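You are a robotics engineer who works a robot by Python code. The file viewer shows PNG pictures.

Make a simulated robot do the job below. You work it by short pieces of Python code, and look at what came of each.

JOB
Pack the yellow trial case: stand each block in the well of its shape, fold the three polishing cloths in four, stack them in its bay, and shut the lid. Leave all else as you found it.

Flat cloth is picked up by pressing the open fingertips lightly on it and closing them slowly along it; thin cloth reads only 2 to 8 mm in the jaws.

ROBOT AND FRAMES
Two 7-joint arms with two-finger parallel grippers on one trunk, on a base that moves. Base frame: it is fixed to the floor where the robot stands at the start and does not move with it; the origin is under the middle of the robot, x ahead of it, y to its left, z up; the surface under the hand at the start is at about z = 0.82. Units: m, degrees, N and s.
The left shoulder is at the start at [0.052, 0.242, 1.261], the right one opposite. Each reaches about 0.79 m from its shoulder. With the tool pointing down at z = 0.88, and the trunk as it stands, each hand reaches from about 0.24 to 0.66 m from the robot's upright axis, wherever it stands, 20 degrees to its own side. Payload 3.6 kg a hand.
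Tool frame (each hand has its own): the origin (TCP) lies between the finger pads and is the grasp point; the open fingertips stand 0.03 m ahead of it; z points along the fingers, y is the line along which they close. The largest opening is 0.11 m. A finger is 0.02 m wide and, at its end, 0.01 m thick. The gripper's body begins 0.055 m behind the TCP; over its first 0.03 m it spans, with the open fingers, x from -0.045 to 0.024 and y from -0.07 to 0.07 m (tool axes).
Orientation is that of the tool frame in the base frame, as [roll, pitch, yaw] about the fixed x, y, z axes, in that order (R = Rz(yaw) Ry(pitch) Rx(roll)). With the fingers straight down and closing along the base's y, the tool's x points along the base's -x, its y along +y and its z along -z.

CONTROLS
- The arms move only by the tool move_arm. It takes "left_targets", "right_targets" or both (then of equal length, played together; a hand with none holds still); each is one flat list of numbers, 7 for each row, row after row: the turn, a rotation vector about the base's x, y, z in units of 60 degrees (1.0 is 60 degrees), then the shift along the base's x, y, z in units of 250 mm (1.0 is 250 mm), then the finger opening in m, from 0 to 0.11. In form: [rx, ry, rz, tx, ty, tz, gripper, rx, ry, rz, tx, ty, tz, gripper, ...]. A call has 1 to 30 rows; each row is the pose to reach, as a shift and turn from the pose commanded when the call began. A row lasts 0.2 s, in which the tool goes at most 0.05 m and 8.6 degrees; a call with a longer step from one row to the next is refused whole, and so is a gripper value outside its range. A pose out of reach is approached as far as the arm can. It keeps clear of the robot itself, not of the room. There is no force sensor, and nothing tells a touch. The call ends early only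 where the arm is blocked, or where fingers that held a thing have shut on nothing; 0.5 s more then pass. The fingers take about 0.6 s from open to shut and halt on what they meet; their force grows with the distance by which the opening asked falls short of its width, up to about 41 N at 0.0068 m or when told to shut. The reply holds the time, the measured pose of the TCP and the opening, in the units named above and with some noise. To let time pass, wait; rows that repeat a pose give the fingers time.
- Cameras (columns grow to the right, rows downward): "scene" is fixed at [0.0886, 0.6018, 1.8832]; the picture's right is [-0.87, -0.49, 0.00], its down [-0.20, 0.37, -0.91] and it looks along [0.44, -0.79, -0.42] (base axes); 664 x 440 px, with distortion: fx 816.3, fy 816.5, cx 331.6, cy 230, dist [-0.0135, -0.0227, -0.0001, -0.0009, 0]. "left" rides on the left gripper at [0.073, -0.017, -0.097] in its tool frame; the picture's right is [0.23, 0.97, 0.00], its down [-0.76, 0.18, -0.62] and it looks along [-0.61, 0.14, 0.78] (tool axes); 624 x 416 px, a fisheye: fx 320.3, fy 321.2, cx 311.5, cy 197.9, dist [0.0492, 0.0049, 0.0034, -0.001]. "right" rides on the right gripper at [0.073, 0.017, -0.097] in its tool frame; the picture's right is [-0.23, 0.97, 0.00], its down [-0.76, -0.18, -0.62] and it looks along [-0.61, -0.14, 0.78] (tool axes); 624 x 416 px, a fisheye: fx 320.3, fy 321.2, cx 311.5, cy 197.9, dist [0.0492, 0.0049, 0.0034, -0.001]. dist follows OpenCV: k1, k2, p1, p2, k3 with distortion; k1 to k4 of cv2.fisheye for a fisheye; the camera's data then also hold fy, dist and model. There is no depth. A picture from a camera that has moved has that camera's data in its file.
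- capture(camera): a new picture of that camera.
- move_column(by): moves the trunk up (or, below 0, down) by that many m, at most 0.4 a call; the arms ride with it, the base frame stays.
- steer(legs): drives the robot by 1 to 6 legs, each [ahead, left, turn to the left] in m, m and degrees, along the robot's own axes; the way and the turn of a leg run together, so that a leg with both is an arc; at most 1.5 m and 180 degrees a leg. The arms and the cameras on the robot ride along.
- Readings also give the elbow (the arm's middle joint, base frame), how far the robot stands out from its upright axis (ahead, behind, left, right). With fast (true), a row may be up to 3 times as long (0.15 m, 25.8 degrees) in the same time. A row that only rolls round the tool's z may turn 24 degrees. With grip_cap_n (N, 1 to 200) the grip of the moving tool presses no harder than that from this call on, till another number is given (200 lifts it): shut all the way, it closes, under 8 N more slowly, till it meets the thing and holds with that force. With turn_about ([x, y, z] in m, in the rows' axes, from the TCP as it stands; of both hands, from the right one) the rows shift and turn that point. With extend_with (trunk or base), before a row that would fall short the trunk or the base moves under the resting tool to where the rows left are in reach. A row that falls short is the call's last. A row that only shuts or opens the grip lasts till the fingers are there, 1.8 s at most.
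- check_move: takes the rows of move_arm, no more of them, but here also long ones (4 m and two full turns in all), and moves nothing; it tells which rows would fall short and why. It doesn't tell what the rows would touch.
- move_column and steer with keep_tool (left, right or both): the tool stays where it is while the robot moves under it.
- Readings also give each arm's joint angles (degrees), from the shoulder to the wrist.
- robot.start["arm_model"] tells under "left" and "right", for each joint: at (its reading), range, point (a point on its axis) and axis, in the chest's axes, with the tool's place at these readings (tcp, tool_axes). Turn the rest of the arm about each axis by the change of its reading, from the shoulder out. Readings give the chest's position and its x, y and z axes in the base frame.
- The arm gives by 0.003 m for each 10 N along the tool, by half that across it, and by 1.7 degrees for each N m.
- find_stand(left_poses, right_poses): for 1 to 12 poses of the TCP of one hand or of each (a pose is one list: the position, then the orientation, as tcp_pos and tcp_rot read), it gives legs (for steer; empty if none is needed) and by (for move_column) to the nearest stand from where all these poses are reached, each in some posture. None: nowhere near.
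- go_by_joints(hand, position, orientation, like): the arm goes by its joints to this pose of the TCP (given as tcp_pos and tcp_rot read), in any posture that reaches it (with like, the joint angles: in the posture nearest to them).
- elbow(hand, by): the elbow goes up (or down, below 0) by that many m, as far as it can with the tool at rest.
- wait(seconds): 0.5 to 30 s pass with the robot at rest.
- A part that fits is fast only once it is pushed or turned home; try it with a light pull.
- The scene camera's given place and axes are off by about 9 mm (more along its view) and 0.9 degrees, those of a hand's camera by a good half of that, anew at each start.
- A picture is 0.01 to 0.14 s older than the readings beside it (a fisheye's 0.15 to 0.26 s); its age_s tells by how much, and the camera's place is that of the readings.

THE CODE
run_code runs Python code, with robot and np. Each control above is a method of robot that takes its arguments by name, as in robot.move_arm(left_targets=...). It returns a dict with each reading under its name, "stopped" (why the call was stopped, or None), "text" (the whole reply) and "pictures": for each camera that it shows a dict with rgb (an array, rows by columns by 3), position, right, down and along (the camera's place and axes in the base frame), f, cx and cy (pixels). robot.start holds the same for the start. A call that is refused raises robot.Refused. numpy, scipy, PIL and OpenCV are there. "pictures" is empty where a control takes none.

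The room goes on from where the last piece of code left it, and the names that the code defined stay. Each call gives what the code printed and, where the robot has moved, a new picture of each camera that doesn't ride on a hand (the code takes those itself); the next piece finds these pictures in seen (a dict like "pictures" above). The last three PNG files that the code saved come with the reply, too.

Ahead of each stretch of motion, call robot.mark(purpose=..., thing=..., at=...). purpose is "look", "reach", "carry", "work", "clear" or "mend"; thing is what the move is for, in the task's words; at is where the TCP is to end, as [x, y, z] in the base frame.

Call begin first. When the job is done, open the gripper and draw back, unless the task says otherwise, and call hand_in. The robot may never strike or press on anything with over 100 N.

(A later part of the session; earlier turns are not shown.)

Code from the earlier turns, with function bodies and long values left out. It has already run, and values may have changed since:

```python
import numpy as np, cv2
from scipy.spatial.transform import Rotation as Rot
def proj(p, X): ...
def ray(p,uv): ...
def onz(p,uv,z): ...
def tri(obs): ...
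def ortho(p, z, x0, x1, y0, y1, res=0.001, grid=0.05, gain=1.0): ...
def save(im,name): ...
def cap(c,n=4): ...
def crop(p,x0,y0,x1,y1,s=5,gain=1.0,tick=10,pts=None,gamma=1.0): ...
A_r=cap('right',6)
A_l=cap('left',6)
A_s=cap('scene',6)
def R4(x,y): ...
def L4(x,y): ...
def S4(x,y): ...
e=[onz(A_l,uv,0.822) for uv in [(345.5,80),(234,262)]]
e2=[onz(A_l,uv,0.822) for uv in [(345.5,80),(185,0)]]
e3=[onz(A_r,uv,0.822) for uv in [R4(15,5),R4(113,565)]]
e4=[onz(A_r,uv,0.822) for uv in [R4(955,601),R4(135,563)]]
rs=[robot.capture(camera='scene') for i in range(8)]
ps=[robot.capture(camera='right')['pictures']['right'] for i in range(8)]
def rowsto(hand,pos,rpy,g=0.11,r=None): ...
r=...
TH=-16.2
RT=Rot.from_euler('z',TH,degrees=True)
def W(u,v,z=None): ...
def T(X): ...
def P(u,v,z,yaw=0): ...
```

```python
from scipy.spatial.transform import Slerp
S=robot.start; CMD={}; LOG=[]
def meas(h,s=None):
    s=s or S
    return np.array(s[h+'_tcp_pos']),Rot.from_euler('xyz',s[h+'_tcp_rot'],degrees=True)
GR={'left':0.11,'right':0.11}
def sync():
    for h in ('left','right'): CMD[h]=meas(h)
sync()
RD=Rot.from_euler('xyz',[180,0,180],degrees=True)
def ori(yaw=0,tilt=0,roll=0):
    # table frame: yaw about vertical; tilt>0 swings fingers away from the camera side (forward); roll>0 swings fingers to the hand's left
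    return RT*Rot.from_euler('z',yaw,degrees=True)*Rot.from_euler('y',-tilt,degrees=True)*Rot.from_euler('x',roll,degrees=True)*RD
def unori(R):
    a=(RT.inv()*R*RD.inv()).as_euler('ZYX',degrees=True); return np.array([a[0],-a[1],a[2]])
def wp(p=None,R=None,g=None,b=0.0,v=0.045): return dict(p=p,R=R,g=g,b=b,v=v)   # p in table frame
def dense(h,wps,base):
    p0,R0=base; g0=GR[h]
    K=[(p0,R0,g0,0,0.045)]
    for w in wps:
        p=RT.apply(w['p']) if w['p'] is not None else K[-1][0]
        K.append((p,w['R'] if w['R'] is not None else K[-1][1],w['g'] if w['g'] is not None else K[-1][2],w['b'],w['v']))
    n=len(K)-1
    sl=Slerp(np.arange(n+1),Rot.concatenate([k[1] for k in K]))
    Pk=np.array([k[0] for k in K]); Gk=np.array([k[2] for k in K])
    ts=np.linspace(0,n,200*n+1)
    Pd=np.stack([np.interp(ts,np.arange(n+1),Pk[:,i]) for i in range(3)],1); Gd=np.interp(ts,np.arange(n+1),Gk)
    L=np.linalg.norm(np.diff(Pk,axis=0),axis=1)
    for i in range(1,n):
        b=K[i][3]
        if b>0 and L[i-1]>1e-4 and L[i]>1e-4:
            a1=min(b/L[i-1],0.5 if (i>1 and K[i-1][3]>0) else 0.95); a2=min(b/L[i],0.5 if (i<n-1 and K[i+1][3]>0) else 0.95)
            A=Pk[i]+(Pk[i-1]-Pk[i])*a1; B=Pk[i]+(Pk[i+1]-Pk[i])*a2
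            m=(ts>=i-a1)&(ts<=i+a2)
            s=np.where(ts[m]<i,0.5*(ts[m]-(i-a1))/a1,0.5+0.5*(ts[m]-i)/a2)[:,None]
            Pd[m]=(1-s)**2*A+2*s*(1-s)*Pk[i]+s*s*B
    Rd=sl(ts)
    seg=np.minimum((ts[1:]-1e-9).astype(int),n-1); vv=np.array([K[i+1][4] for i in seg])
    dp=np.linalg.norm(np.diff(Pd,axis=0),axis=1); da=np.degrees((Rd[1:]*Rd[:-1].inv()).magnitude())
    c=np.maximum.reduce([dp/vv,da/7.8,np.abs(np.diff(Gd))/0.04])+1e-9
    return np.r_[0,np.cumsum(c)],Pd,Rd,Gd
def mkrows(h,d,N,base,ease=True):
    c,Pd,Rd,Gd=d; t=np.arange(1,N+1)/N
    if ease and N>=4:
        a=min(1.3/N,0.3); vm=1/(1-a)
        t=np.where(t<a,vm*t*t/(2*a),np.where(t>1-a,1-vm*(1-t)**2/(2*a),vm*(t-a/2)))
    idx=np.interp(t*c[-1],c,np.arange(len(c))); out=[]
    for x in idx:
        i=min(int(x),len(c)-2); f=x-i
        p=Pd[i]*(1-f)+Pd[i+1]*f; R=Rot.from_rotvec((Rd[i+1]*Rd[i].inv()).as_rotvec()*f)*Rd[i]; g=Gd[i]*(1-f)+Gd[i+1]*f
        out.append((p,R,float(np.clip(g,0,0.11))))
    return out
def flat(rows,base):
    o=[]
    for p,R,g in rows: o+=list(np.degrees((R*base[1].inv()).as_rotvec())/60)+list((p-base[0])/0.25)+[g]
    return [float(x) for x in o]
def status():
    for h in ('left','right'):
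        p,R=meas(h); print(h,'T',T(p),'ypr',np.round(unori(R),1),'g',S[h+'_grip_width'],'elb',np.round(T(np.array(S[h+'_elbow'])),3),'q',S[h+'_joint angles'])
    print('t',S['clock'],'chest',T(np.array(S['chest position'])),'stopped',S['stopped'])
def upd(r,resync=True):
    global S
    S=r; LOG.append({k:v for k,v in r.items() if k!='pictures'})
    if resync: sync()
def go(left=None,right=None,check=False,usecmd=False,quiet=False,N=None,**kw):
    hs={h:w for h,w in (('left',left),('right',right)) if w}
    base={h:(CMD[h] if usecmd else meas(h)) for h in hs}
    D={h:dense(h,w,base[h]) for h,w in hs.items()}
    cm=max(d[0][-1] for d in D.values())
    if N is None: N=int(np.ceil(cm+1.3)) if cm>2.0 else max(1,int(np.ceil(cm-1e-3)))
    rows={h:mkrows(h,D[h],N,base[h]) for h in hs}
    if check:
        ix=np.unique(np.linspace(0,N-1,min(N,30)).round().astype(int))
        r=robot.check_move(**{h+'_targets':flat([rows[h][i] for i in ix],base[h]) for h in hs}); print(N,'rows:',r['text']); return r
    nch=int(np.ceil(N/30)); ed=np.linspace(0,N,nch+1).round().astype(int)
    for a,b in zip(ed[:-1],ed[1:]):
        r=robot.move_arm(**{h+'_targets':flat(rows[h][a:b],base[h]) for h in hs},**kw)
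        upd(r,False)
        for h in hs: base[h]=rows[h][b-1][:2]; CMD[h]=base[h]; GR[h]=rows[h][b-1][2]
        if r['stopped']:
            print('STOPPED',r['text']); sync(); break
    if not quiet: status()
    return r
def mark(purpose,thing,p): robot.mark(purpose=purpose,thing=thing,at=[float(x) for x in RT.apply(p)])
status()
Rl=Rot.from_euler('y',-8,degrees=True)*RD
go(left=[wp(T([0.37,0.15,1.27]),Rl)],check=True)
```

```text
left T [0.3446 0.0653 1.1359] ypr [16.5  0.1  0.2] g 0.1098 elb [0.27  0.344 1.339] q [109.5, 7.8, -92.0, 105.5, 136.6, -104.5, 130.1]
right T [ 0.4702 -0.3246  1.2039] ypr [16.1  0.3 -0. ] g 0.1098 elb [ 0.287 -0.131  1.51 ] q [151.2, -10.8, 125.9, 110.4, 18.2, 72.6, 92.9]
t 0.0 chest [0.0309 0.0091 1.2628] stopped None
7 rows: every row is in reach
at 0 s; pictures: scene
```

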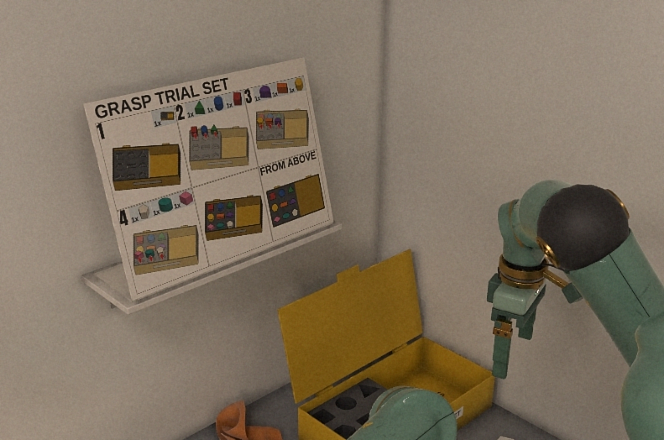

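```python
from scipy.optimize import least_squares
AM=robot.start['arm_model']
def rodr(a,t):
    a=a/np.linalg.norm(a); K=np.array([[0,-a[2],a[1]],[a[2],0,-a[0]],[-a[1],a[0],0]]); return np.eye(3)+np.sin(t)*K+(1-np.cos(t))*K@K
def chest(s=None):
    s=s or S
    return np.array(s['chest position']),np.array(s['chest axes']).T
def fk(h,q,ch=None):
    m=AM[h]; cp,cR=ch or chest(); R=np.eye(3); t=np.zeros(3); pts=[]
    for i in range(7):
        pt=np.array(m['point'][i]); pts.append(R@pt+t)
        Ri=rodr(np.array(m['axis'][i]),np.radians(q[i]-m['at'][i]))
        t=t+R@(pt-Ri@pt); R=R@Ri
    p=R@np.array(m['tcp'])+t; Rt=R@np.array(m['tool_axes']).T
    return cR@p+cp,cR@Rt,np.array(pts)@cR.T+cp
for h in ('left','right'):
    p,R,pts=fk(h,S[h+'_joint angles']); print(p,meas(h)[0],np.degrees((Rot.from_matrix(R)*meas(h)[1].inv()).magnitude())); print(pts)
def ik(h,p,R,q0,ch=None,w=1e-5):
    lo,hi=np.array(AM[h]['range']).T; Rm=R.as_matrix()
    def f(q):
        pp,RR,_=fk(h,q,ch)
        return np.r_[pp-p,0.2*Rot.from_matrix(RR@Rm.T).as_rotvec(),w*(q-q0)]
    r=least_squares(f,np.clip(q0,lo+.1,hi-.1),bounds=(lo,hi),x_scale=30,max_nfev=60)
    return r.x,np.linalg.norm(r.fun[:6])
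def allik(h,p,R,ch=None,n=40,seed=0):
    rg=np.random.default_rng(seed); lo,hi=np.array(AM[h]['range']).T; out=[]
    for i in range(n):
        q,e=ik(h,p,R,rg.uniform(lo,hi),ch,1e-6)
        if e<0.001: out.append((q,fk(h,q,ch)[2][3]))
    return out
for q,el in sorted(allik('right',np.array([0.32,-0.205,1.204]),Rot.from_euler('z',16,degrees=True)*RD),key=lambda a:a[1][2]): print(np.round(q),el)
```

```text
[ 0.3483 -0.033   1.1365] [ 0.3491 -0.0334  1.1359] 0.06486485537510915
[[ 0.0515  0.1739  1.2613]
 [ 0.0515  0.2419  1.2613]
 [ 0.1413  0.2547  1.2845]
 [ 0.3549  0.2554  1.3386]
 [ 0.3717  0.1602  1.3395]
 [ 0.348  -0.0337  1.3265]
 [ 0.348  -0.0336  1.2715]]
[ 0.3602 -0.4427  1.2043] [ 0.361  -0.4429  1.2039] 0.14214796373374042
[[ 0.0515 -0.1735  1.2613]
 [ 0.0515 -0.2415  1.2613]
 [ 0.1027 -0.224   1.3377]
 [ 0.2388 -0.2062  1.51  ]
 [ 0.2914 -0.2839  1.4868]
 [ 0.359  -0.4428  1.3942]
 [ 0.3594 -0.4427  1.3393]]
[ 101.   52.  -67.  131. -121.  138. -165.] [ 0.2625 -0.4708  1.2947]
[ 102.   52.  -68.  131.  164. -137.  119.] [ 0.2613 -0.4715  1.2972]
[ 114.   54.  -81.  131. -109.  125. -160.] [ 0.2452 -0.4776  1.3315]
[ 114.   54.  -82.  131.  158. -124.  107.] [ 0.2443 -0.4778  1.3333]
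[ 119.   54.  -87.  131.  156. -120.  104.] [ 0.2382 -0.4785  1.3459]
[ 128.   54.  -97.  131.  154. -113.   97.] [ 0.2266 -0.4779  1.3692]
[ 128.   54.  -98.  131. -100.  112. -157.] [ 0.2257 -0.4777  1.371 ]
[ -50.  126.   81.  131.  154. -111.   96.] [ 0.224  -0.4775  1.3742]
[-22. 135.  48. 131. 152. -87.  74.] [ 0.177  -0.4476  1.4612]
at 0 s; pictures: none, as the robot has not moved
```

```python
def standT(r):
    if r['legs'] is None: return None
    x,y,hd=S['robot x, y, heading']
    for a,l,t in r['legs']:
        c,s=np.cos(np.radians(hd)),np.sin(np.radians(hd)); x+=c*a-s*l; y+=s*a+c*l; hd+=t
    return np.round(T([x,y]),3),round(hd-TH,1),r['by']
import time
t0=time.time()
for u in (0.92,0.95,0.98):
    for v in (-0.3,-0.1,0.1):
        print(u,v,standT(robot.find_stand(right_poses=[P(u,v,0.89)])),standT(robot.find_stand(left_poses=[P(u,v,0.89)])))
print(time.time()-t0)
print('both',standT(robot.find_stand(right_poses=[P(0.83,-0.35,0.89)],left_poses=[P(0.83,0.05,0.89)])))
print('both',standT(robot.find_stand(right_poses=[P(0.78,-0.35,0.89)],left_poses=[P(0.78,0.05,0.89)])))
```

```text
0.92 -0.3 (array([ 0.153, -0.268]), 46.1, -0.2) (array([ 0.153, -0.268]), -73.9, -0.2)
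0.92 -0.1 (array([ 0.163, -0.031]), 46.1, -0.2) (array([ 0.163, -0.031]), -73.9, -0.2)
0.92 0.1 (array([ 0.163, -0.031]), 76.1, -0.2) (array([ 0.163, -0.031]), -43.9, -0.2)
0.95 -0.3 (array([ 0.153, -0.268]), 46.1, -0.2) (array([ 0.153, -0.268]), -73.9, -0.2)
0.95 -0.1 (array([ 0.163, -0.031]), 46.1, -0.2) (array([ 0.163, -0.031]), -73.9, -0.2)
0.95 0.1 (array([ 0.163, -0.031]), 76.1, -0.2) (array([ 0.163, -0.031]), -43.9, -0.2)
0.98 -0.3 (array([ 0.153, -0.268]), 46.1, -0.2) (array([ 0.153, -0.268]), -73.9, -0.2)
0.98 -0.1 (array([ 0.163, -0.031]), 46.1, -0.2) (array([ 0.163, -0.031]), -73.9, -0.2)
0.98 0.1 (array([ 0.163, -0.031]), 76.1, -0.2) (array([ 0.163, -0.031]), -43.9, -0.2)
3.5233981609344482
both (array([ 0.153, -0.268]), 1.1, -0.2)
both (array([ 0.163, -0.031]), 1.1, -0.2)
at 0 s; pictures: scene
```

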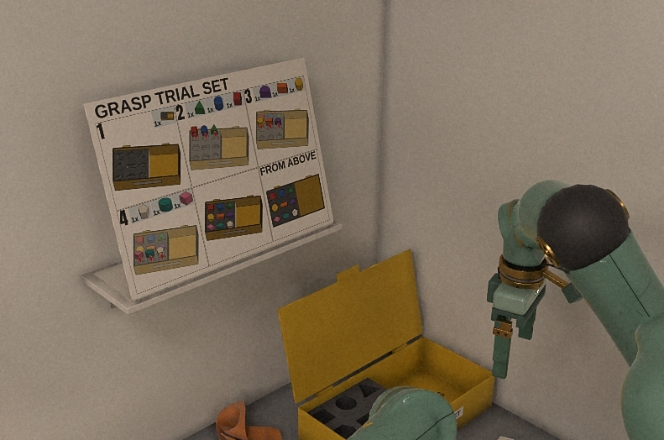

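```python
PICS={'A_r':A_r,'A_l':A_l}
def snap(name,c,n=4):
    p=cap(c,n); p['tool']=meas(c) if c!='scene' else None; p['g']=S[c+'_grip_width'] if c!='scene' else None; p['q']=S.get(c+'_joint angles'); p['base']=S['robot x, y, heading']; PICS[name]=p; return p
for k,c in (('A_r','right'),('A_l','left')): PICS[k]['tool']=meas(c); PICS[k]['g']=0.1098; PICS[k]['q']=S[c+'_joint angles']
mark('reach','the blocks and the yellow trial case',[0.62,-0.325,1.204])
upd(robot.steer(legs=[[0.146,-0.042,0.0]])); print(S['text']); status()
B_r=snap('B_r','right',6);B_l=snap('B_l','left',6)
def orthoT(p,z,u0,u1,v0,v1,res=0.001,grid=0.05,gain=1.0,gamma=1.0):
    q=dict(p)
    for k in ('position','right','down','along'): q[k]=RT.inv().apply(p[k])
    if gamma!=1.0:
        q['rgb']=np.clip(255*(p['rgb']/255.*gain)**gamma,0,255).astype(np.uint8); gain=1.0
    return ortho(q,z,u0,u1,v0,v1,res,grid,gain)
save(crop(B_r,0,0,624,416,2,1.5,20),'a.png');save(crop(B_l,0,0,624,416,2,1.3,20),'b.png')
save(np.vstack([orthoT(B_r,0.822,0.5,1.1,-0.65,0.25,gain=1.4),orthoT(B_l,0.822,0.5,1.1,-0.65,0.25,gain=1.3)]),'c.png')
```

```text
clock: 2.5
left_tcp_pos: [0.4945, -0.0756, 1.1363]
left_tcp_rot: [179.8, 0.1, -179.8]
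left_grip_width: 0.1098
left_joint angles: [109.5, 7.8, -92.0, 105.4, 136.6, -104.5, 130.1]
left_elbow: [0.501, 0.2129, 1.3381]
right_tcp_pos: [0.5055, -0.4852, 1.2038]
right_tcp_rot: [-180.0, 0.3, 179.8]
right_grip_width: 0.1098
right_joint angles: [151.1, -10.8, 125.9, 110.4, 18.2, 72.6, 92.9]
right_elbow: [0.3849, -0.2491, 1.51]
trunk travel left (down, up): [-0.376, 0.387]
robot x, y, heading: [0.1441, -0.0413, -0.1]
stands out: [0.42, 0.31, 0.31, 0.51]
chest position: [0.1773, -0.0417, 1.2628]
chest axes: [[0.9962, -0.0015, -0.0876], [0.0015, 1.0, -0.0002], [0.0876, 0.0001, 0.9962]]
left T [0.496  0.0654 1.1363] ypr [16.4  0.1  0.2] g 0.1098 elb [0.422 0.344 1.338] q [109.5, 7.8, -92.0, 105.4, 136.6, -104.5, 130.1]
right T [ 0.6208 -0.3249  1.2038] ypr [16.   0.3 -0. ] g 0.1098 elb [ 0.439 -0.132  1.51 ] q [151.1, -10.8, 125.9, 110.4, 18.2, 72.6, 92.9]
t 2.5 chest [0.1819 0.0094 1.2628] stopped None
at 2 s; pictures: scene, a.png, b.png, c.png
```

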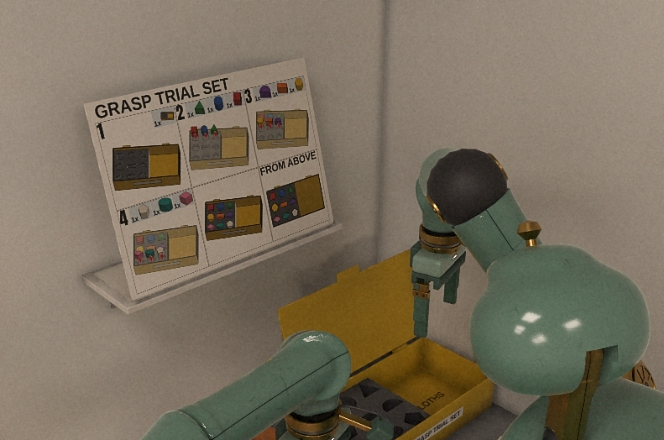

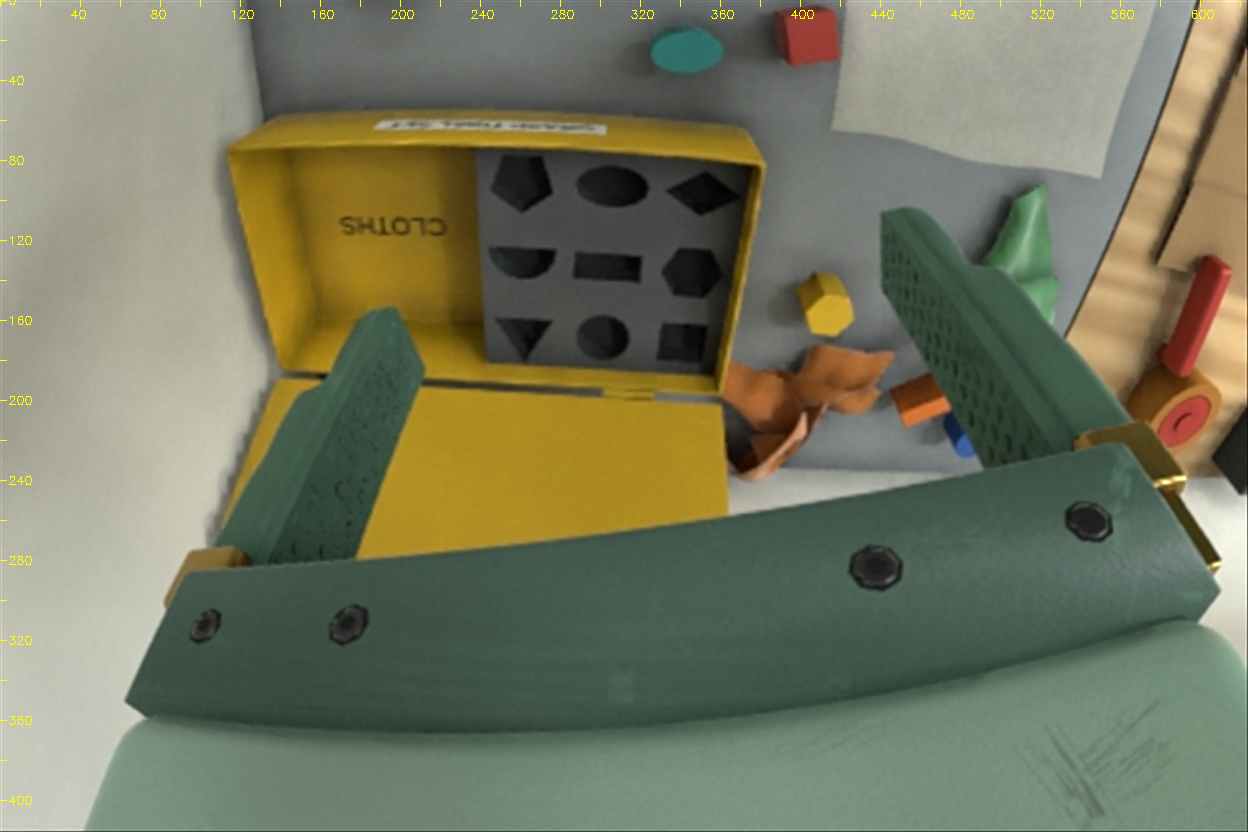

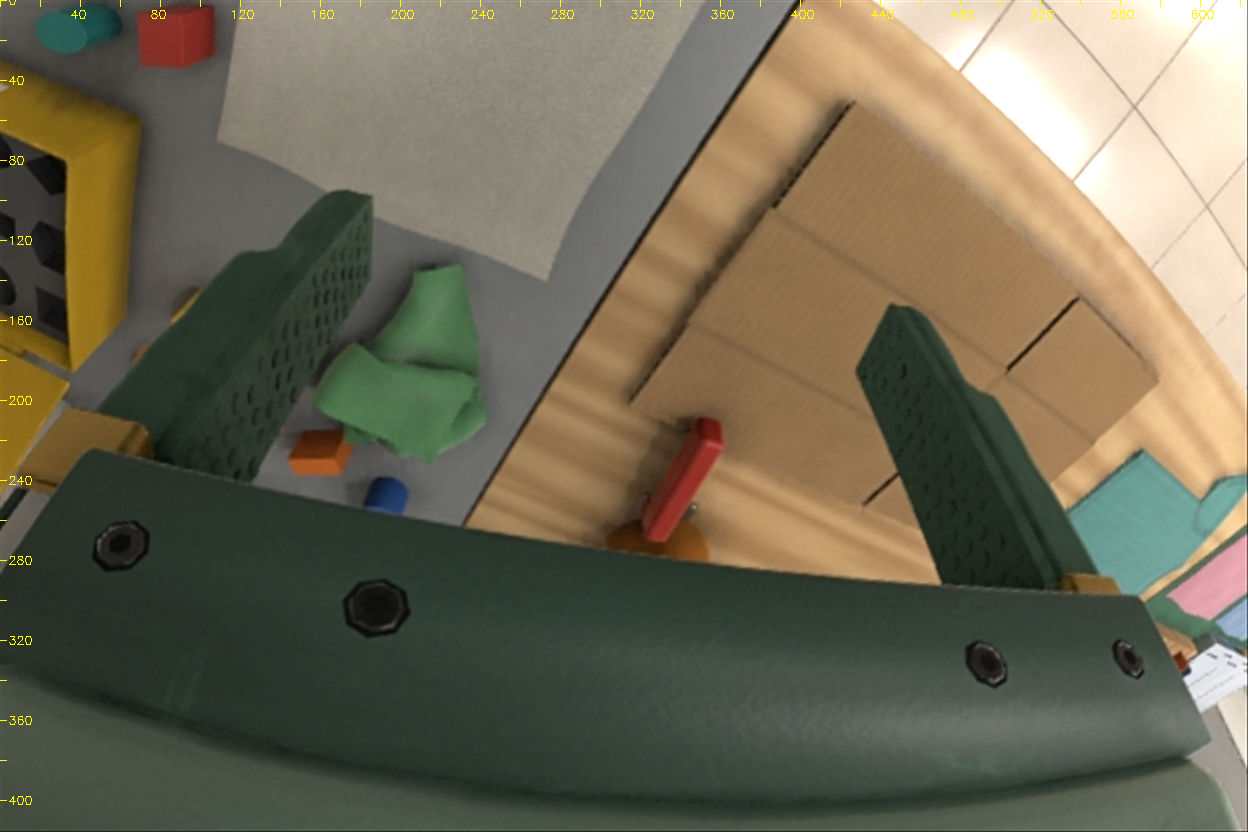

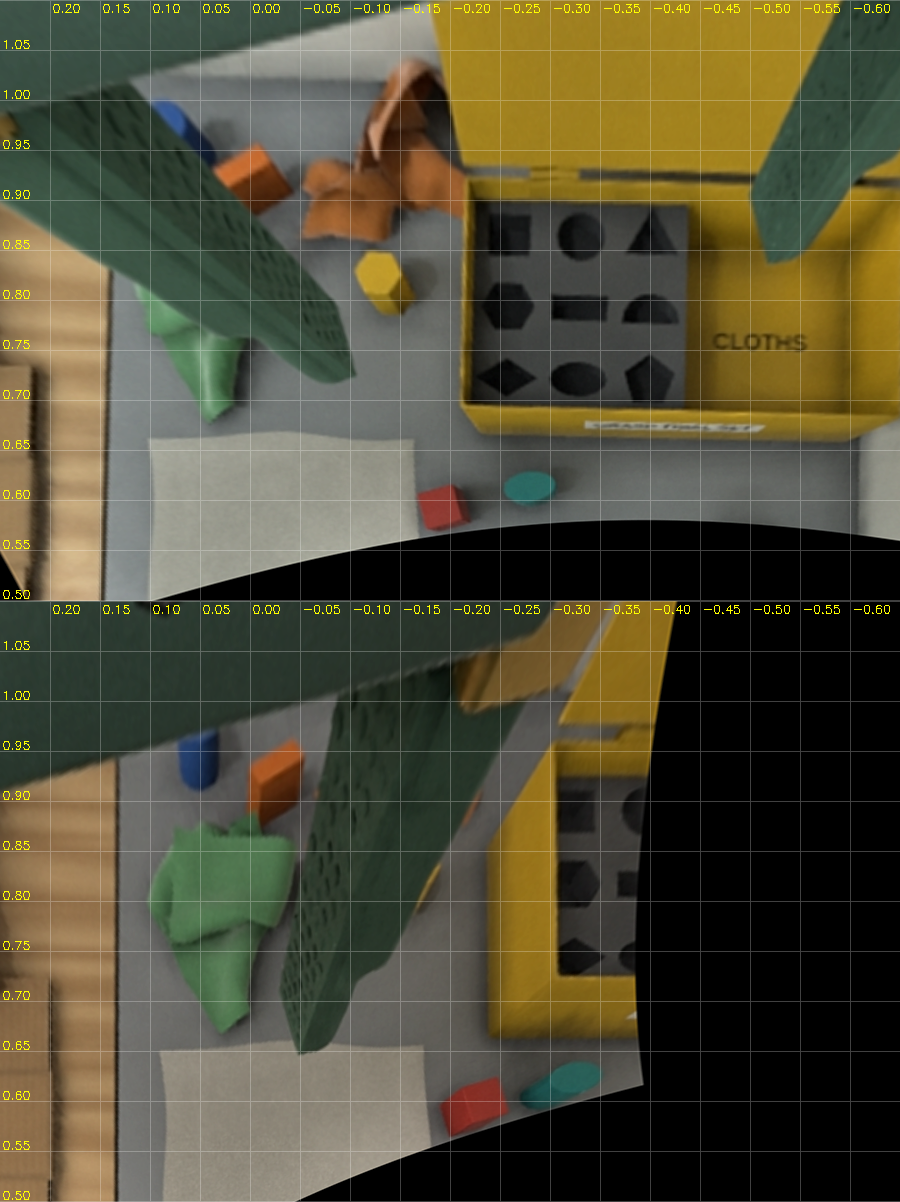

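```python
def gray(im): return im.astype(np.float32).mean(2)
def ncc(a,b):
    a=a-a.mean();b=b-b.mean(); return (a*b).sum()/np.sqrt((a*a).sum()*(b*b).sum())
for z in np.arange(0.845,0.885,0.005):
    a=gray(orthoT(A_r,z,0.74,0.86,-0.42,-0.26,0.0005,0)); b=gray(orthoT(B_r,z,0.73,0.87,-0.43,-0.25,0.0005,0))
    m=cv2.matchTemplate(b,a,cv2.TM_CCOEFF_NORMED); i=np.unravel_index(m.argmax(),m.shape)
    print(round(z,3),round(ncc(a,b[20:20+a.shape[0],20:20+a.shape[1]]),3),m.max(),(np.array(i)-20)*0.5)
for z in np.arange(0.81,0.835,0.005):
    a=gray(orthoT(A_r,z,0.63,0.69,-0.19,-0.12,0.0005,0)); b=gray(orthoT(B_r,z,0.62,0.70,-0.20,-0.11,0.0005,0))
    m=cv2.matchTemplate(b,a,cv2.TM_CCOEFF_NORMED); i=np.unravel_index(m.argmax(),m.shape)
    print('table',round(z,3),m.max(),(np.array(i)-20)*0.5)
B_r=snap('B_r','right',16); B_s=snap('B_s','scene',8)
save(orthoT(B_r,0.865,0.64,0.92,-0.46,-0.2,0.00025,0.02,2.5,0.8),'a.png')
save(crop(B_s,270,230,510,440,5,1.5),'b.png')
```

```text
0.845 0.369 0.87118727 [10. -2.]
0.85 0.481 0.9540364 [10. -2.]
0.855 0.574 0.9810887 [10. -2.]
0.86 0.655 0.98158264 [ 8. -2.]
0.865 0.733 0.98132133 [ 6.5 -2. ]
0.87 0.819 0.9807424 [ 4.5 -2. ]
0.875 0.893 0.97937596 [ 2.5 -2. ]
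0.88 0.948 0.9799107 [ 1. -2.]
0.885 0.948 0.98113763 [-1. -2.]
table 0.81 0.9895013 [ 6. -3.]
table 0.815 0.9911954 [ 4. -3.]
table 0.82 0.99179995 [ 2.5 -3. ]
table 0.825 0.9913791 [ 1. -3.]
table 0.83 0.9899359 [-0.5 -3. ]
at 2 s; pictures: a.png, b.png
```

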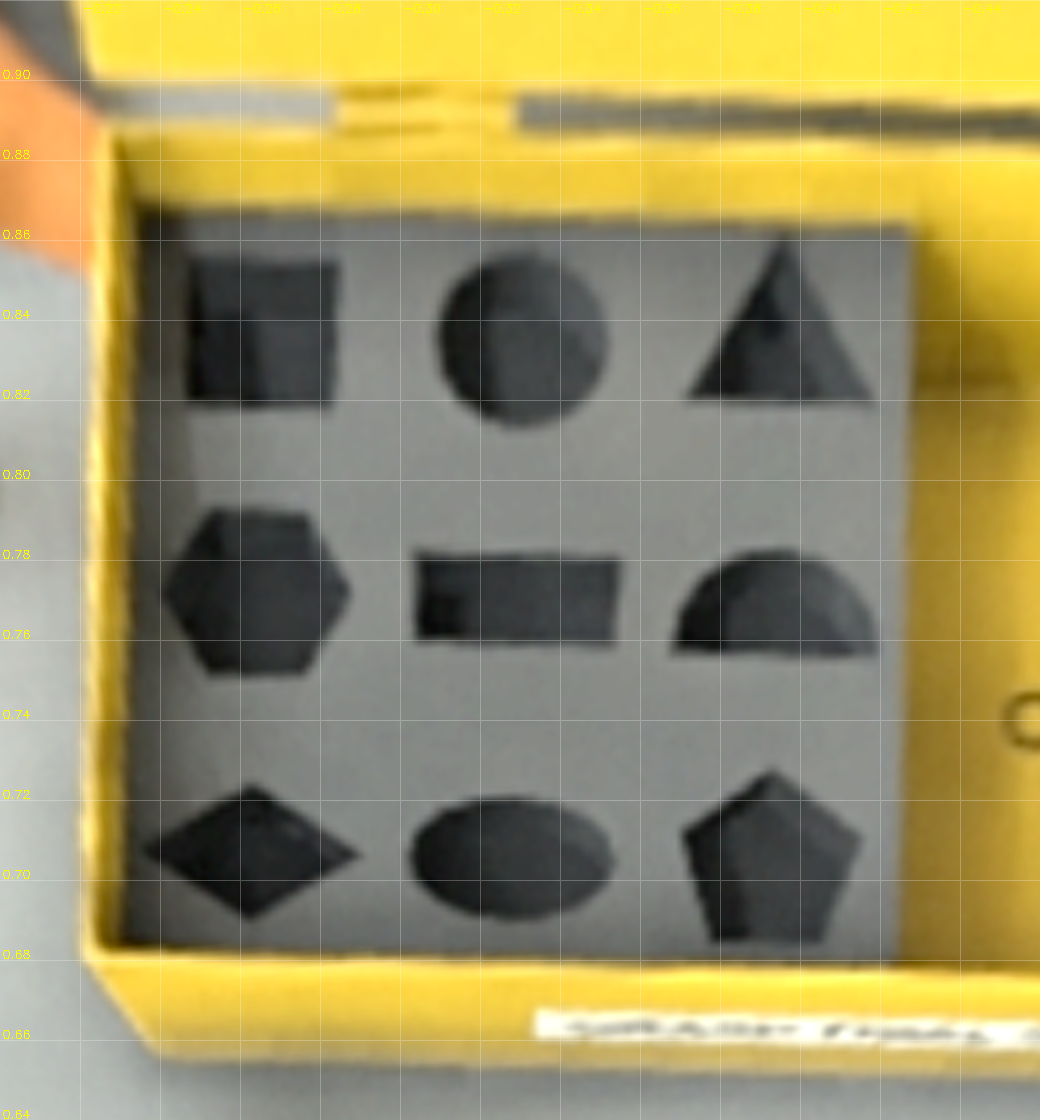

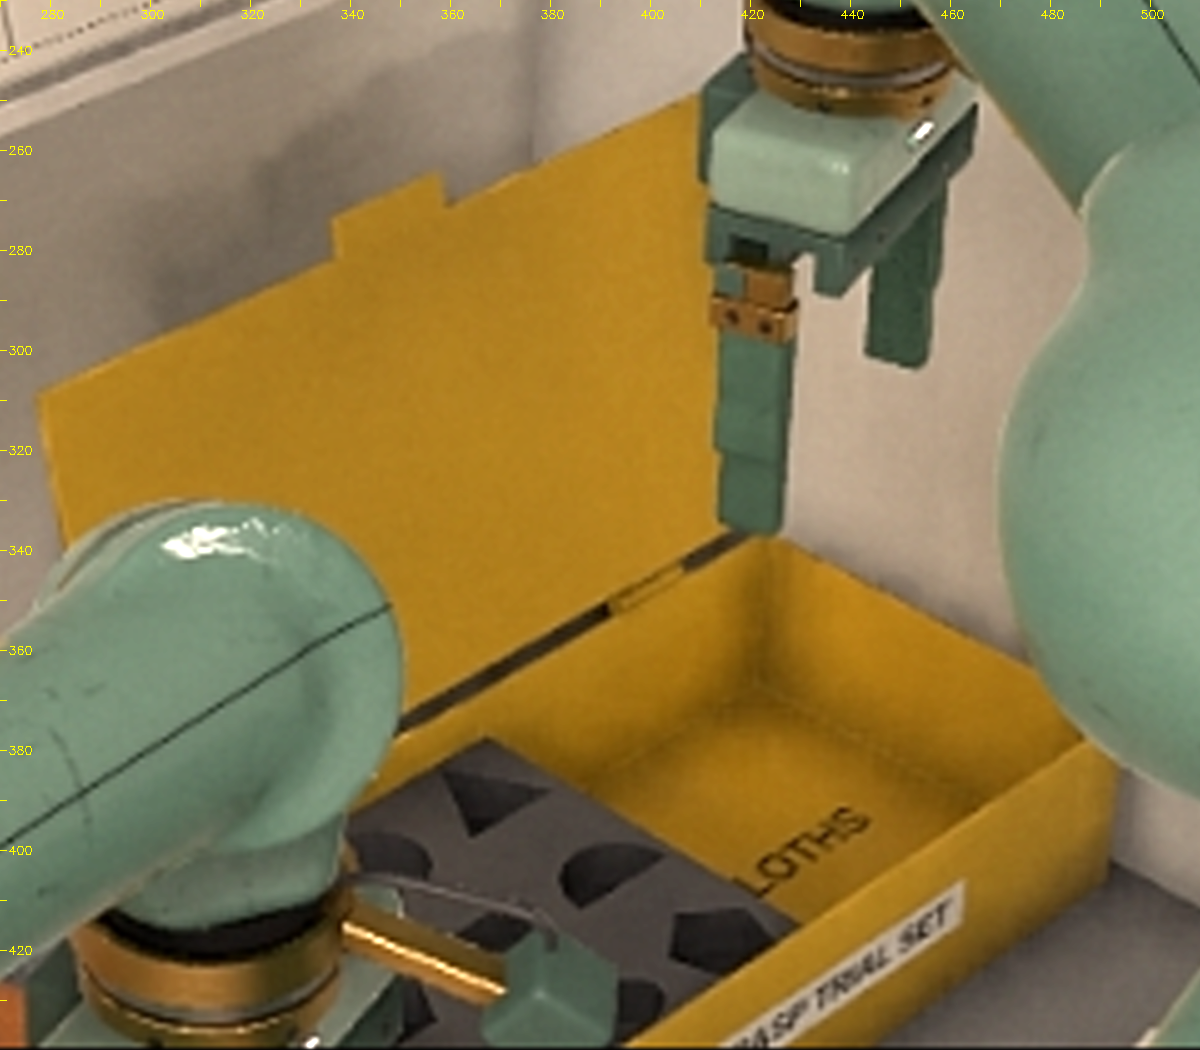

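```python
def camtool(p):
    tp,tR=p['tool']; Rc=np.stack([p['right'],p['down'],p['along']],1)
    return tR.inv().apply(p['position']-tp), tR.inv().as_matrix()@Rc
for k in ('A_r','B_r','A_l','B_l'):
    print(k,*camtool(PICS[k]))
def tips(p,g=None):
    g=g or p['g']; tp,tR=p['tool']
    X=np.array([[sx*0.01,sy*g/2,z] for sy in (-1,1) for sx in (1,-1) for z in (0.03,0.0)])
    return proj(p,tR.apply(X)+tp)
print(tips(B_r));print(tips(B_l))
save(np.hstack([crop(B_r,130,140,230,290,6,2.0,pts=tips(B_r)),crop(B_r,425,90,545,240,6,2.0,pts=tips(B_r))]),'a.png')
save(np.hstack([crop(B_l,80,85,200,235,6,2.5,pts=tips(B_l)),crop(B_l,420,140,520,290,6,2.5,pts=tips(B_l))]),'b.png')
```

```text
A_r [ 0.0735  0.0177 -0.0973] [[-0.2278 -0.7621 -0.606 ]
 [ 0.9737 -0.1782 -0.1419]
 [ 0.0002 -0.6224  0.7827]]
B_r [ 0.0735  0.0175 -0.0975] [[-0.2277 -0.7622 -0.606 ]
 [ 0.9737 -0.1781 -0.1418]
 [ 0.0001 -0.6224  0.7827]]
A_l [ 0.0728 -0.016  -0.0976] [[ 0.2273 -0.7625 -0.6058]
 [ 0.9738  0.1776  0.1419]
 [-0.0007 -0.6222  0.7829]]
B_l [ 0.0729 -0.0161 -0.0973] [[ 0.2272 -0.7623 -0.606 ]
 [ 0.9738  0.1775  0.1419]
 [-0.0006 -0.6224  0.7827]]
[[195.5496 160.4068]
 [175.2529 199.3399]
 [211.6225 192.3839]
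 [196.0468 233.481 ]
 [426.9709 112.1757]
 [451.0848 145.6751]
 [428.416  150.4999]
 [449.6564 188.585 ]]
[[192.7802 110.7794]
 [167.9843 144.0916]
 [191.5513 149.2814]
 [169.7484 187.2554]
 [425.4253 158.9492]
 [445.6129 197.8885]
 [409.4156 191.1966]
 [424.8649 232.3809]]
at 2 s; pictures: a.png, b.png
```

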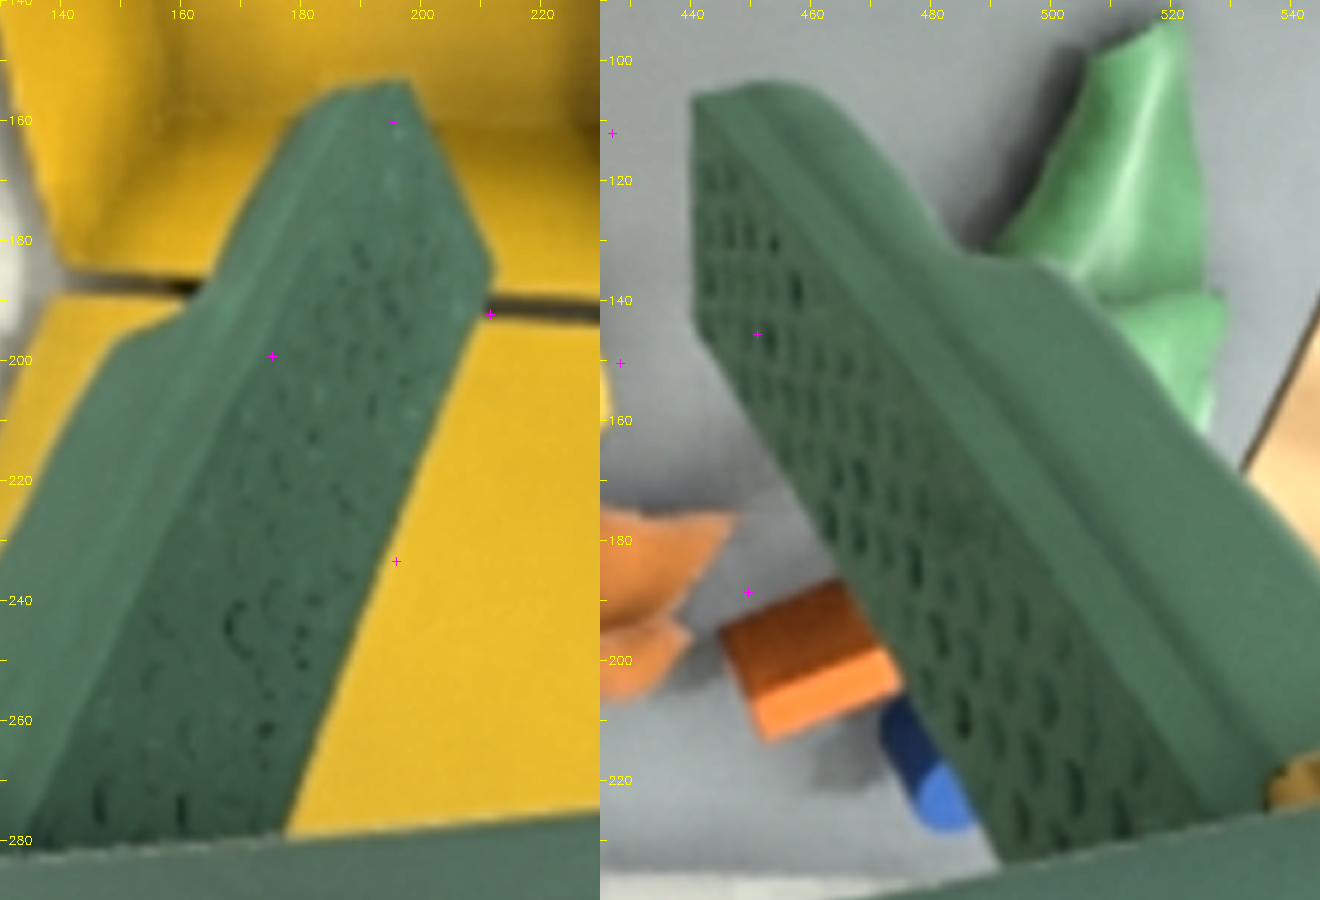

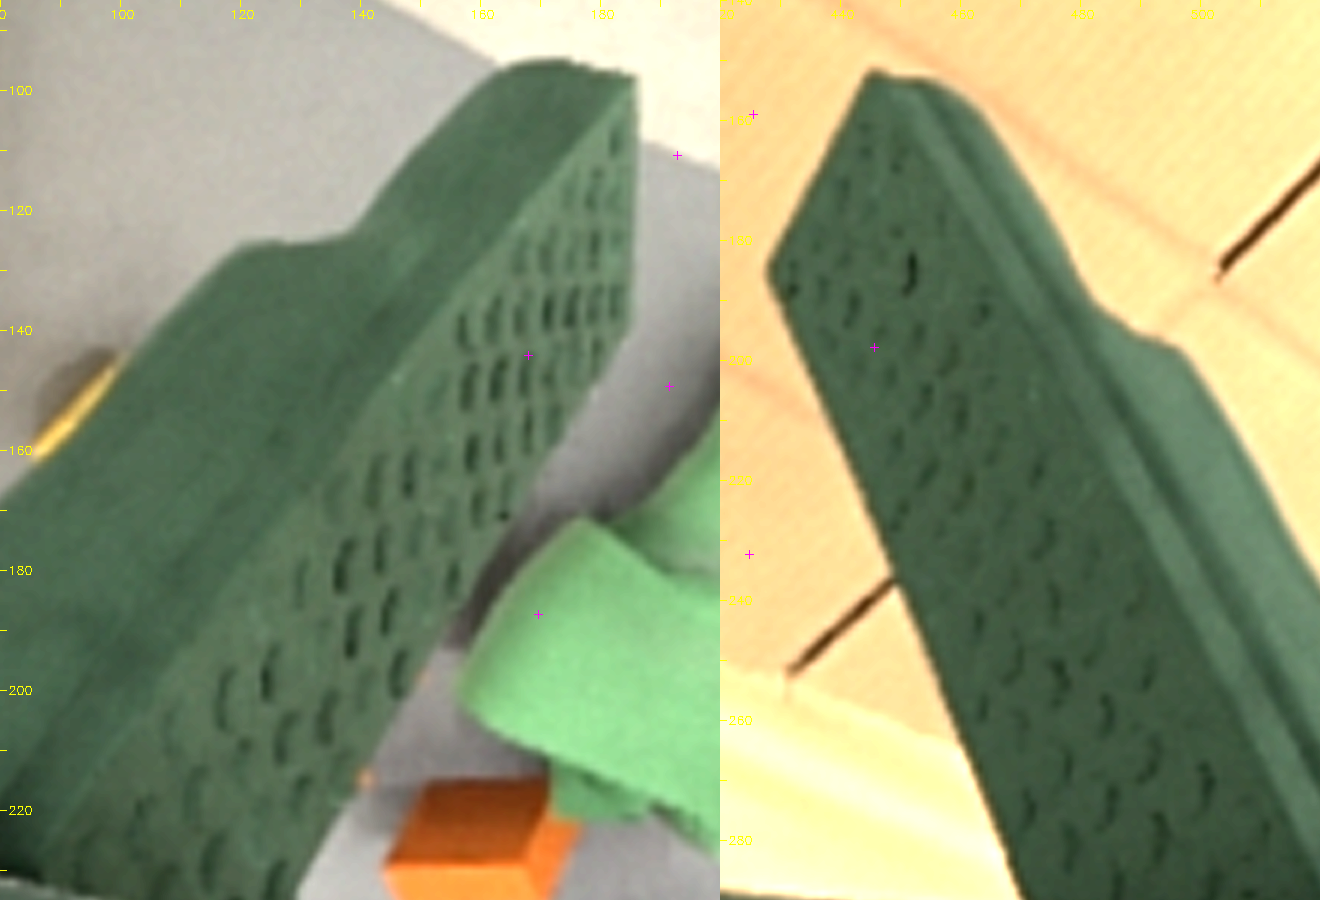

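```python
from scipy.ndimage import map_coordinates, gaussian_filter
NOM={}
for h,s in (('right',1),('left',-1)):
    Rm=np.array([[-0.2276*s,-0.7622,-0.606],[0.9737,-0.178*s,-0.1418*s],[0,-0.6224,0.7827]]); U,_,Vt=np.linalg.svd(Rm)
    NOM[h]=(np.array([0.0732,0.0168*s,-0.0974]),U@Vt)
CC={'right':np.zeros(6),'left':np.zeros(6),'scene':np.zeros(6)}  # camera frame shift (mm), turn (deg)
def cam(p,cc=None,d=None):
    # camera in table frame; d = tool pose error (mm, deg) about the TCP
    cc=CC[p['cam']] if cc is None else cc
    Rc=RT.inv().as_matrix()@np.stack([p['right'],p['down'],p['along']],1); pos=T(p['position'])
    pos=pos+Rc@cc[:3]*1e-3; Rc=Rc@Rot.from_rotvec(np.radians(cc[3:])).as_matrix()
    if d is None: d=p.get('d')
    if d is not None and p['cam']!='scene':
        tp=T(p['tool'][0]); Rd=Rot.from_rotvec(np.radians(d[3:])).as_matrix()
        pos=tp+Rd@(pos-tp)+d[:3]*1e-3; Rc=Rd@Rc
    q={k:p[k] for k in ('rgb','f','fy','cx','cy','dist','model')}
    q.update(position=pos,right=Rc[:,0],down=Rc[:,1],along=Rc[:,2]); return q
def camT(p,cc=None):  # camera in the tool frame
    cc=CC[p['cam']] if cc is None else cc
    pos,Rc=NOM[p['cam']]; pos=pos+Rc@cc[:3]*1e-3; Rc=Rc@Rot.from_rotvec(np.radians(cc[3:])).as_matrix()
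    q={k:p[k] for k in ('rgb','f','fy','cx','cy','dist','model')}
    q.update(position=pos,right=Rc[:,0],down=Rc[:,1],along=Rc[:,2]); return q
def regp(n,r,a0): a=np.radians(a0+360/n*np.arange(n)); return np.c_[np.cos(a),np.sin(a)]*r
def shape(k,a,b=None):
    if k=='red': return np.array([[1,1],[-1,1],[-1,-1],[1,-1]])*a/2
    if k=='blue': return regp(24,a/2,0)
    if k=='green': return regp(3,a,0)
    if k=='yellow': return regp(6,a,30)
    if k=='orange': return np.array([[1,1],[-1,1],[-1,-1],[1,-1]])*[b/2,a/2]
    if k=='purple':
        t=np.radians(np.linspace(-90,90,17)); return np.c_[np.cos(t)*b-b/2,np.sin(t)*a/2]
    if k=='pink': return np.array([[b/2,0],[0,a/2],[-b/2,0],[0,-a/2]])
    if k=='teal': return regp(24,1,0)*[b/2,a/2]
    if k=='white': return regp(5,a,0)
def samp(poly,step=0.004,marg=0.15):
    ii=[];ff=[]
    for i in range(len(poly)):
        L=np.linalg.norm(poly[(i+1)%len(poly)]-poly[i]); n=max(1,int(round(L/step)))
        f=np.array([0.5]) if n==1 else np.linspace(marg,1-marg,n)
        ii+=[i]*len(f); ff+=list(f)
    return np.array(ii),np.array(ff)
def ppts(poly,ii,ff):
    A=poly[ii];B=poly[(ii+1)%len(poly)]; t=B-A; t=t/np.linalg.norm(t,axis=1,keepdims=True)
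    return A+(B-A)*ff[:,None],t
def r2(a): a=np.radians(a); return np.array([[np.cos(a),-np.sin(a)],[np.sin(a),np.cos(a)]])
NAMES=['red','blue','green','yellow','orange','purple','pink','teal','white']
# wells: du,dv,a,b in mm in the case frame
WELL={'red':[64,64,36,0],'blue':[64,0,42,0],'green':[63,-64,27,0],'yellow':[0,64,23,0],'orange':[0,0,50,22],'purple':[0,-64,51,26],'pink':[-64,64,54,33],'teal':[-64,0,50,30],'white':[-64,-64,23,0]}
WELL={k:np.array(v,float) for k,v in WELL.items()}
CASE=np.array([0.7697,-0.3293,0.865,-0.8])
WS={k:samp(shape(k,*WELL[k][2:]*1e-3)) for k in NAMES}
def wellpts(k,case=None,w=None,ix=None):
    case=CASE if case is None else case; w=WELL[k] if w is None else w
    ii,ff=WS[k]
    if ix is not None: ii,ff=ii[ix],ff[ix]
    X,t=ppts(shape(k,*w[2:]*1e-3),ii,ff); R=r2(case[3])
    X=(X+w[:2]*1e-3)@R.T+case[:2]; t=t@R.T
    return np.c_[X,np.full(len(X),case[2])],np.c_[t,np.zeros(len(t))]
def prof(img,uv,n,s):
    xy=uv[:,None,:]+n[:,None,:]*s[None,:,None]
    return np.stack([map_coordinates(img[...,c],[xy[...,1],xy[...,0]],order=1,mode='nearest') for c in range(3)],-1)
def imgf(p):
    if 'f32' not in p: p['f32']=gaussian_filter(p['rgb'].astype(np.float32),(0.5,0.5,0))
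    return p['f32']
def nrm(c,X,t):
    uv=proj(c,X); d=proj(c,X+t*1e-3)-uv; d/=np.linalg.norm(d,axis=1,keepdims=True)+1e-12
    return uv,np.c_[-d[:,1],d[:,0]]
def peak(g,s):
    i=np.clip(g.argmax(1),1,g.shape[1]-2); r=np.arange(len(g)); a,b,c=g[r,i-1],g[r,i],g[r,i+1]
    off=np.clip(0.5*(a-c)/np.minimum(a-2*b+c,-1e-9),-1,1)
    return s[i]+off*(s[1]-s[0]),b,(g.argmax(1)>0)&(g.argmax(1)<g.shape[1]-1)
def welledges(p,c,k,rng=3,case=None):
    X,t=wellpts(k,case); uv,n=nrm(c,X,t)
    out=proj(c,X+np.c_[t[:,1],-t[:,0],0*t[:,0]]*1e-3)-uv; n=n*np.sign((out*n).sum(1))[:,None]
    s=np.arange(-rng,rng+.01,0.25); im=imgf(p)
    g=(prof(im,uv,n,s+0.75)-prof(im,uv,n,s-0.75)).mean(2)
    off,val,ok=peak(g,s); e=uv+n*off[:,None]
    side=prof(im,e,n,np.array([-2.5,2.5])); ref=np.array(p.get('wb',[1,1,1.])); side=side/ref
    sat=(side.max(2)-side.min(2))/(side.mean(2)+25)
    ok&=(sat.max(1)<0.16)&(val>0.045*side[:,1].mean(1)+1)&(uv[:,0]>4)&(uv[:,0]<im.shape[1]-5)&(uv[:,1]>4)&(uv[:,1]<im.shape[0]-5)
    return np.where(ok)[0],e[ok],n[ok]
def setwb(p,uv):
    c=imgf(p)[int(uv[1])-1:int(uv[1])+2,int(uv[0])-1:int(uv[0])+2].mean((0,1)); p['wb']=c/c.mean(); return c
A_s['tool']=None; PICS['A_s']=A_s
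print(setwb(B_r,(280,152)),setwb(A_r,R4(640,890)),setwb(A_l,L4(75,790)),setwb(B_l,(12,103)),setwb(A_s,S4(600,750)),setwb(B_s,(378,398)))
def draw(p,c,polys,box,s=4,gain=1.8,pts=None,gamma=1.0):
    o=crop(p,*box,s,gain,pts=pts,gamma=gamma)
    for X in polys:
        X=np.asarray(X); X=np.concatenate([np.linspace(X[i],X[i+1],8) for i in range(len(X)-1)])
        uv=(proj(c,X)-box[:2])*s
        if np.abs(uv).max()<8000: cv2.polylines(o,[np.round(uv*16).astype(np.int32)],False,(0,255,255),1,cv2.LINE_AA,4)
    return o
def wellpoly(k,case=None,dz=0):
    case=CASE if case is None else case; w=WELL[k]
    X=(shape(k,*w[2:]*1e-3)+w[:2]*1e-3)@r2(case[3]).T+case[:2]; X=np.c_[X,np.full(len(X),case[2]+dz)]
    return np.r_[X,X[:1]]
# shapes from B_r alone
c=cam(B_r)
for it in range(3):
    for k in NAMES:
        ix,e_,n_=welledges(B_r,c,k,2.5)
        f=lambda w: np.r_[((proj(c,wellpts(k,None,w,ix)[0])-e_)*n_).sum(1),(w-WELL[k])*0.01]
        r=least_squares(f,WELL[k],loss='soft_l1',f_scale=0.3); WELL[k]=r.x
        if it==2: print(k,np.round(r.x,1),len(ix),len(WS[k][0]),r.fun.std().round(2))
save(draw(B_r,c,[wellpoly(k) for k in NAMES],np.array([230,60,390,200]),7,2.5),'a.png')
```

```text
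[49.7672 50.7646 47.9445] [53.5661 54.2685 52.2353] [50.4088 48.7672 45.914 ] [47.5965 45.8849 43.1453] [55.6638 50.3055 45.5661] [49.6602 45.1803 40.7687]
red [65.9 64.9 37.6  0. ] 36 36 0.19
blue [65.1 -0.3 43.4  0. ] 24 24 0.15
green [ 64.4 -65.   27.9   0. ] 36 36 0.19
yellow [ 1.3 65.3 24.1  0. ] 36 36 0.13
orange [ 0.5  0.3 50.9 22.6] 36 36 0.19
purple [  0.7 -64.5  52.   26.8] 29 29 0.2
pink [-63.6  65.8  56.1  34.7] 32 32 0.11
teal [-64.3   0.6  51.2  31.1] 32 32 0.15
white [-64.8 -63.9  24.    0. ] 32 35 0.19
at 2 s; pictures: a.png
```

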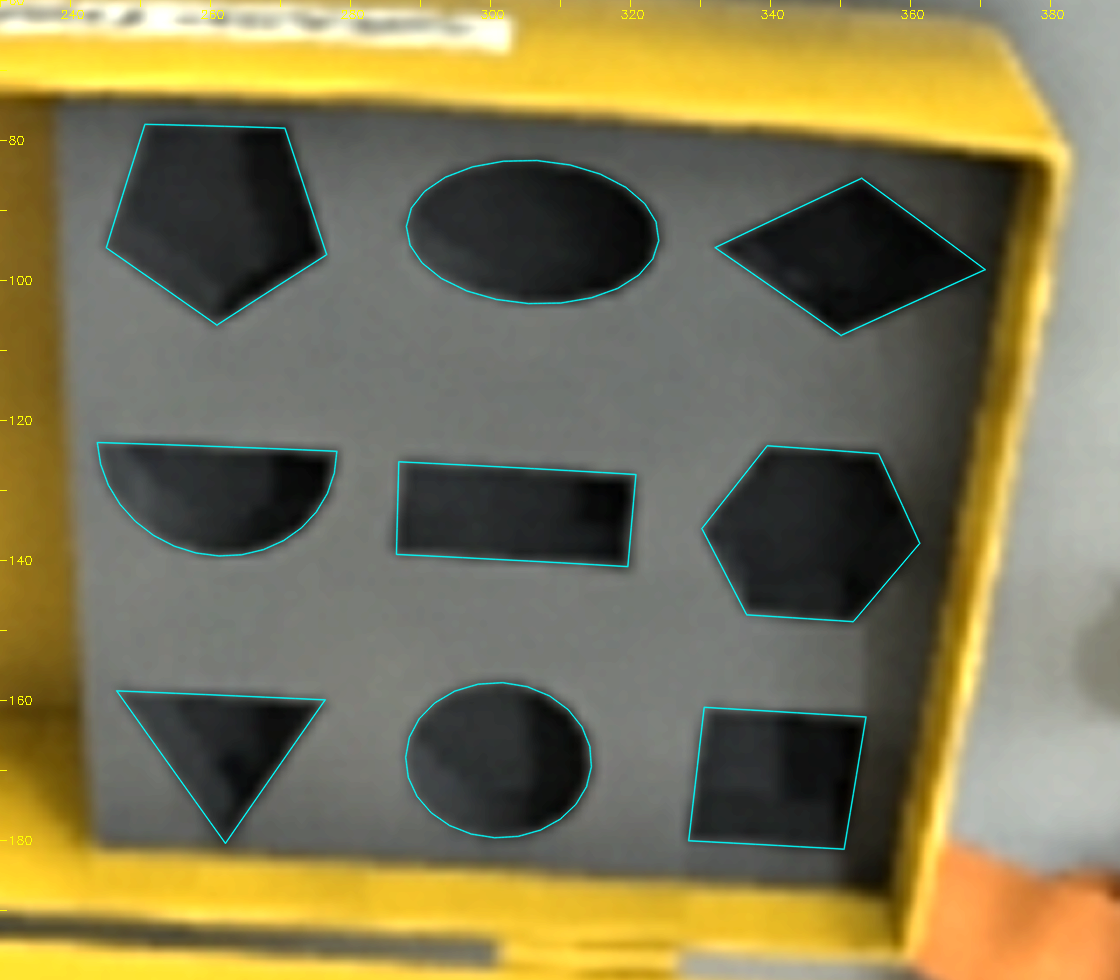

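```python
B_l=snap('B_l','left',12); setwb(B_l,(12,103))
save(crop(B_r,100,0,460,260,4,1.6),'a.png')
save(crop(B_l,0,0,300,270,4,1.5),'b.png')
```

```text
at 2 s; pictures: a.png, b.png
```

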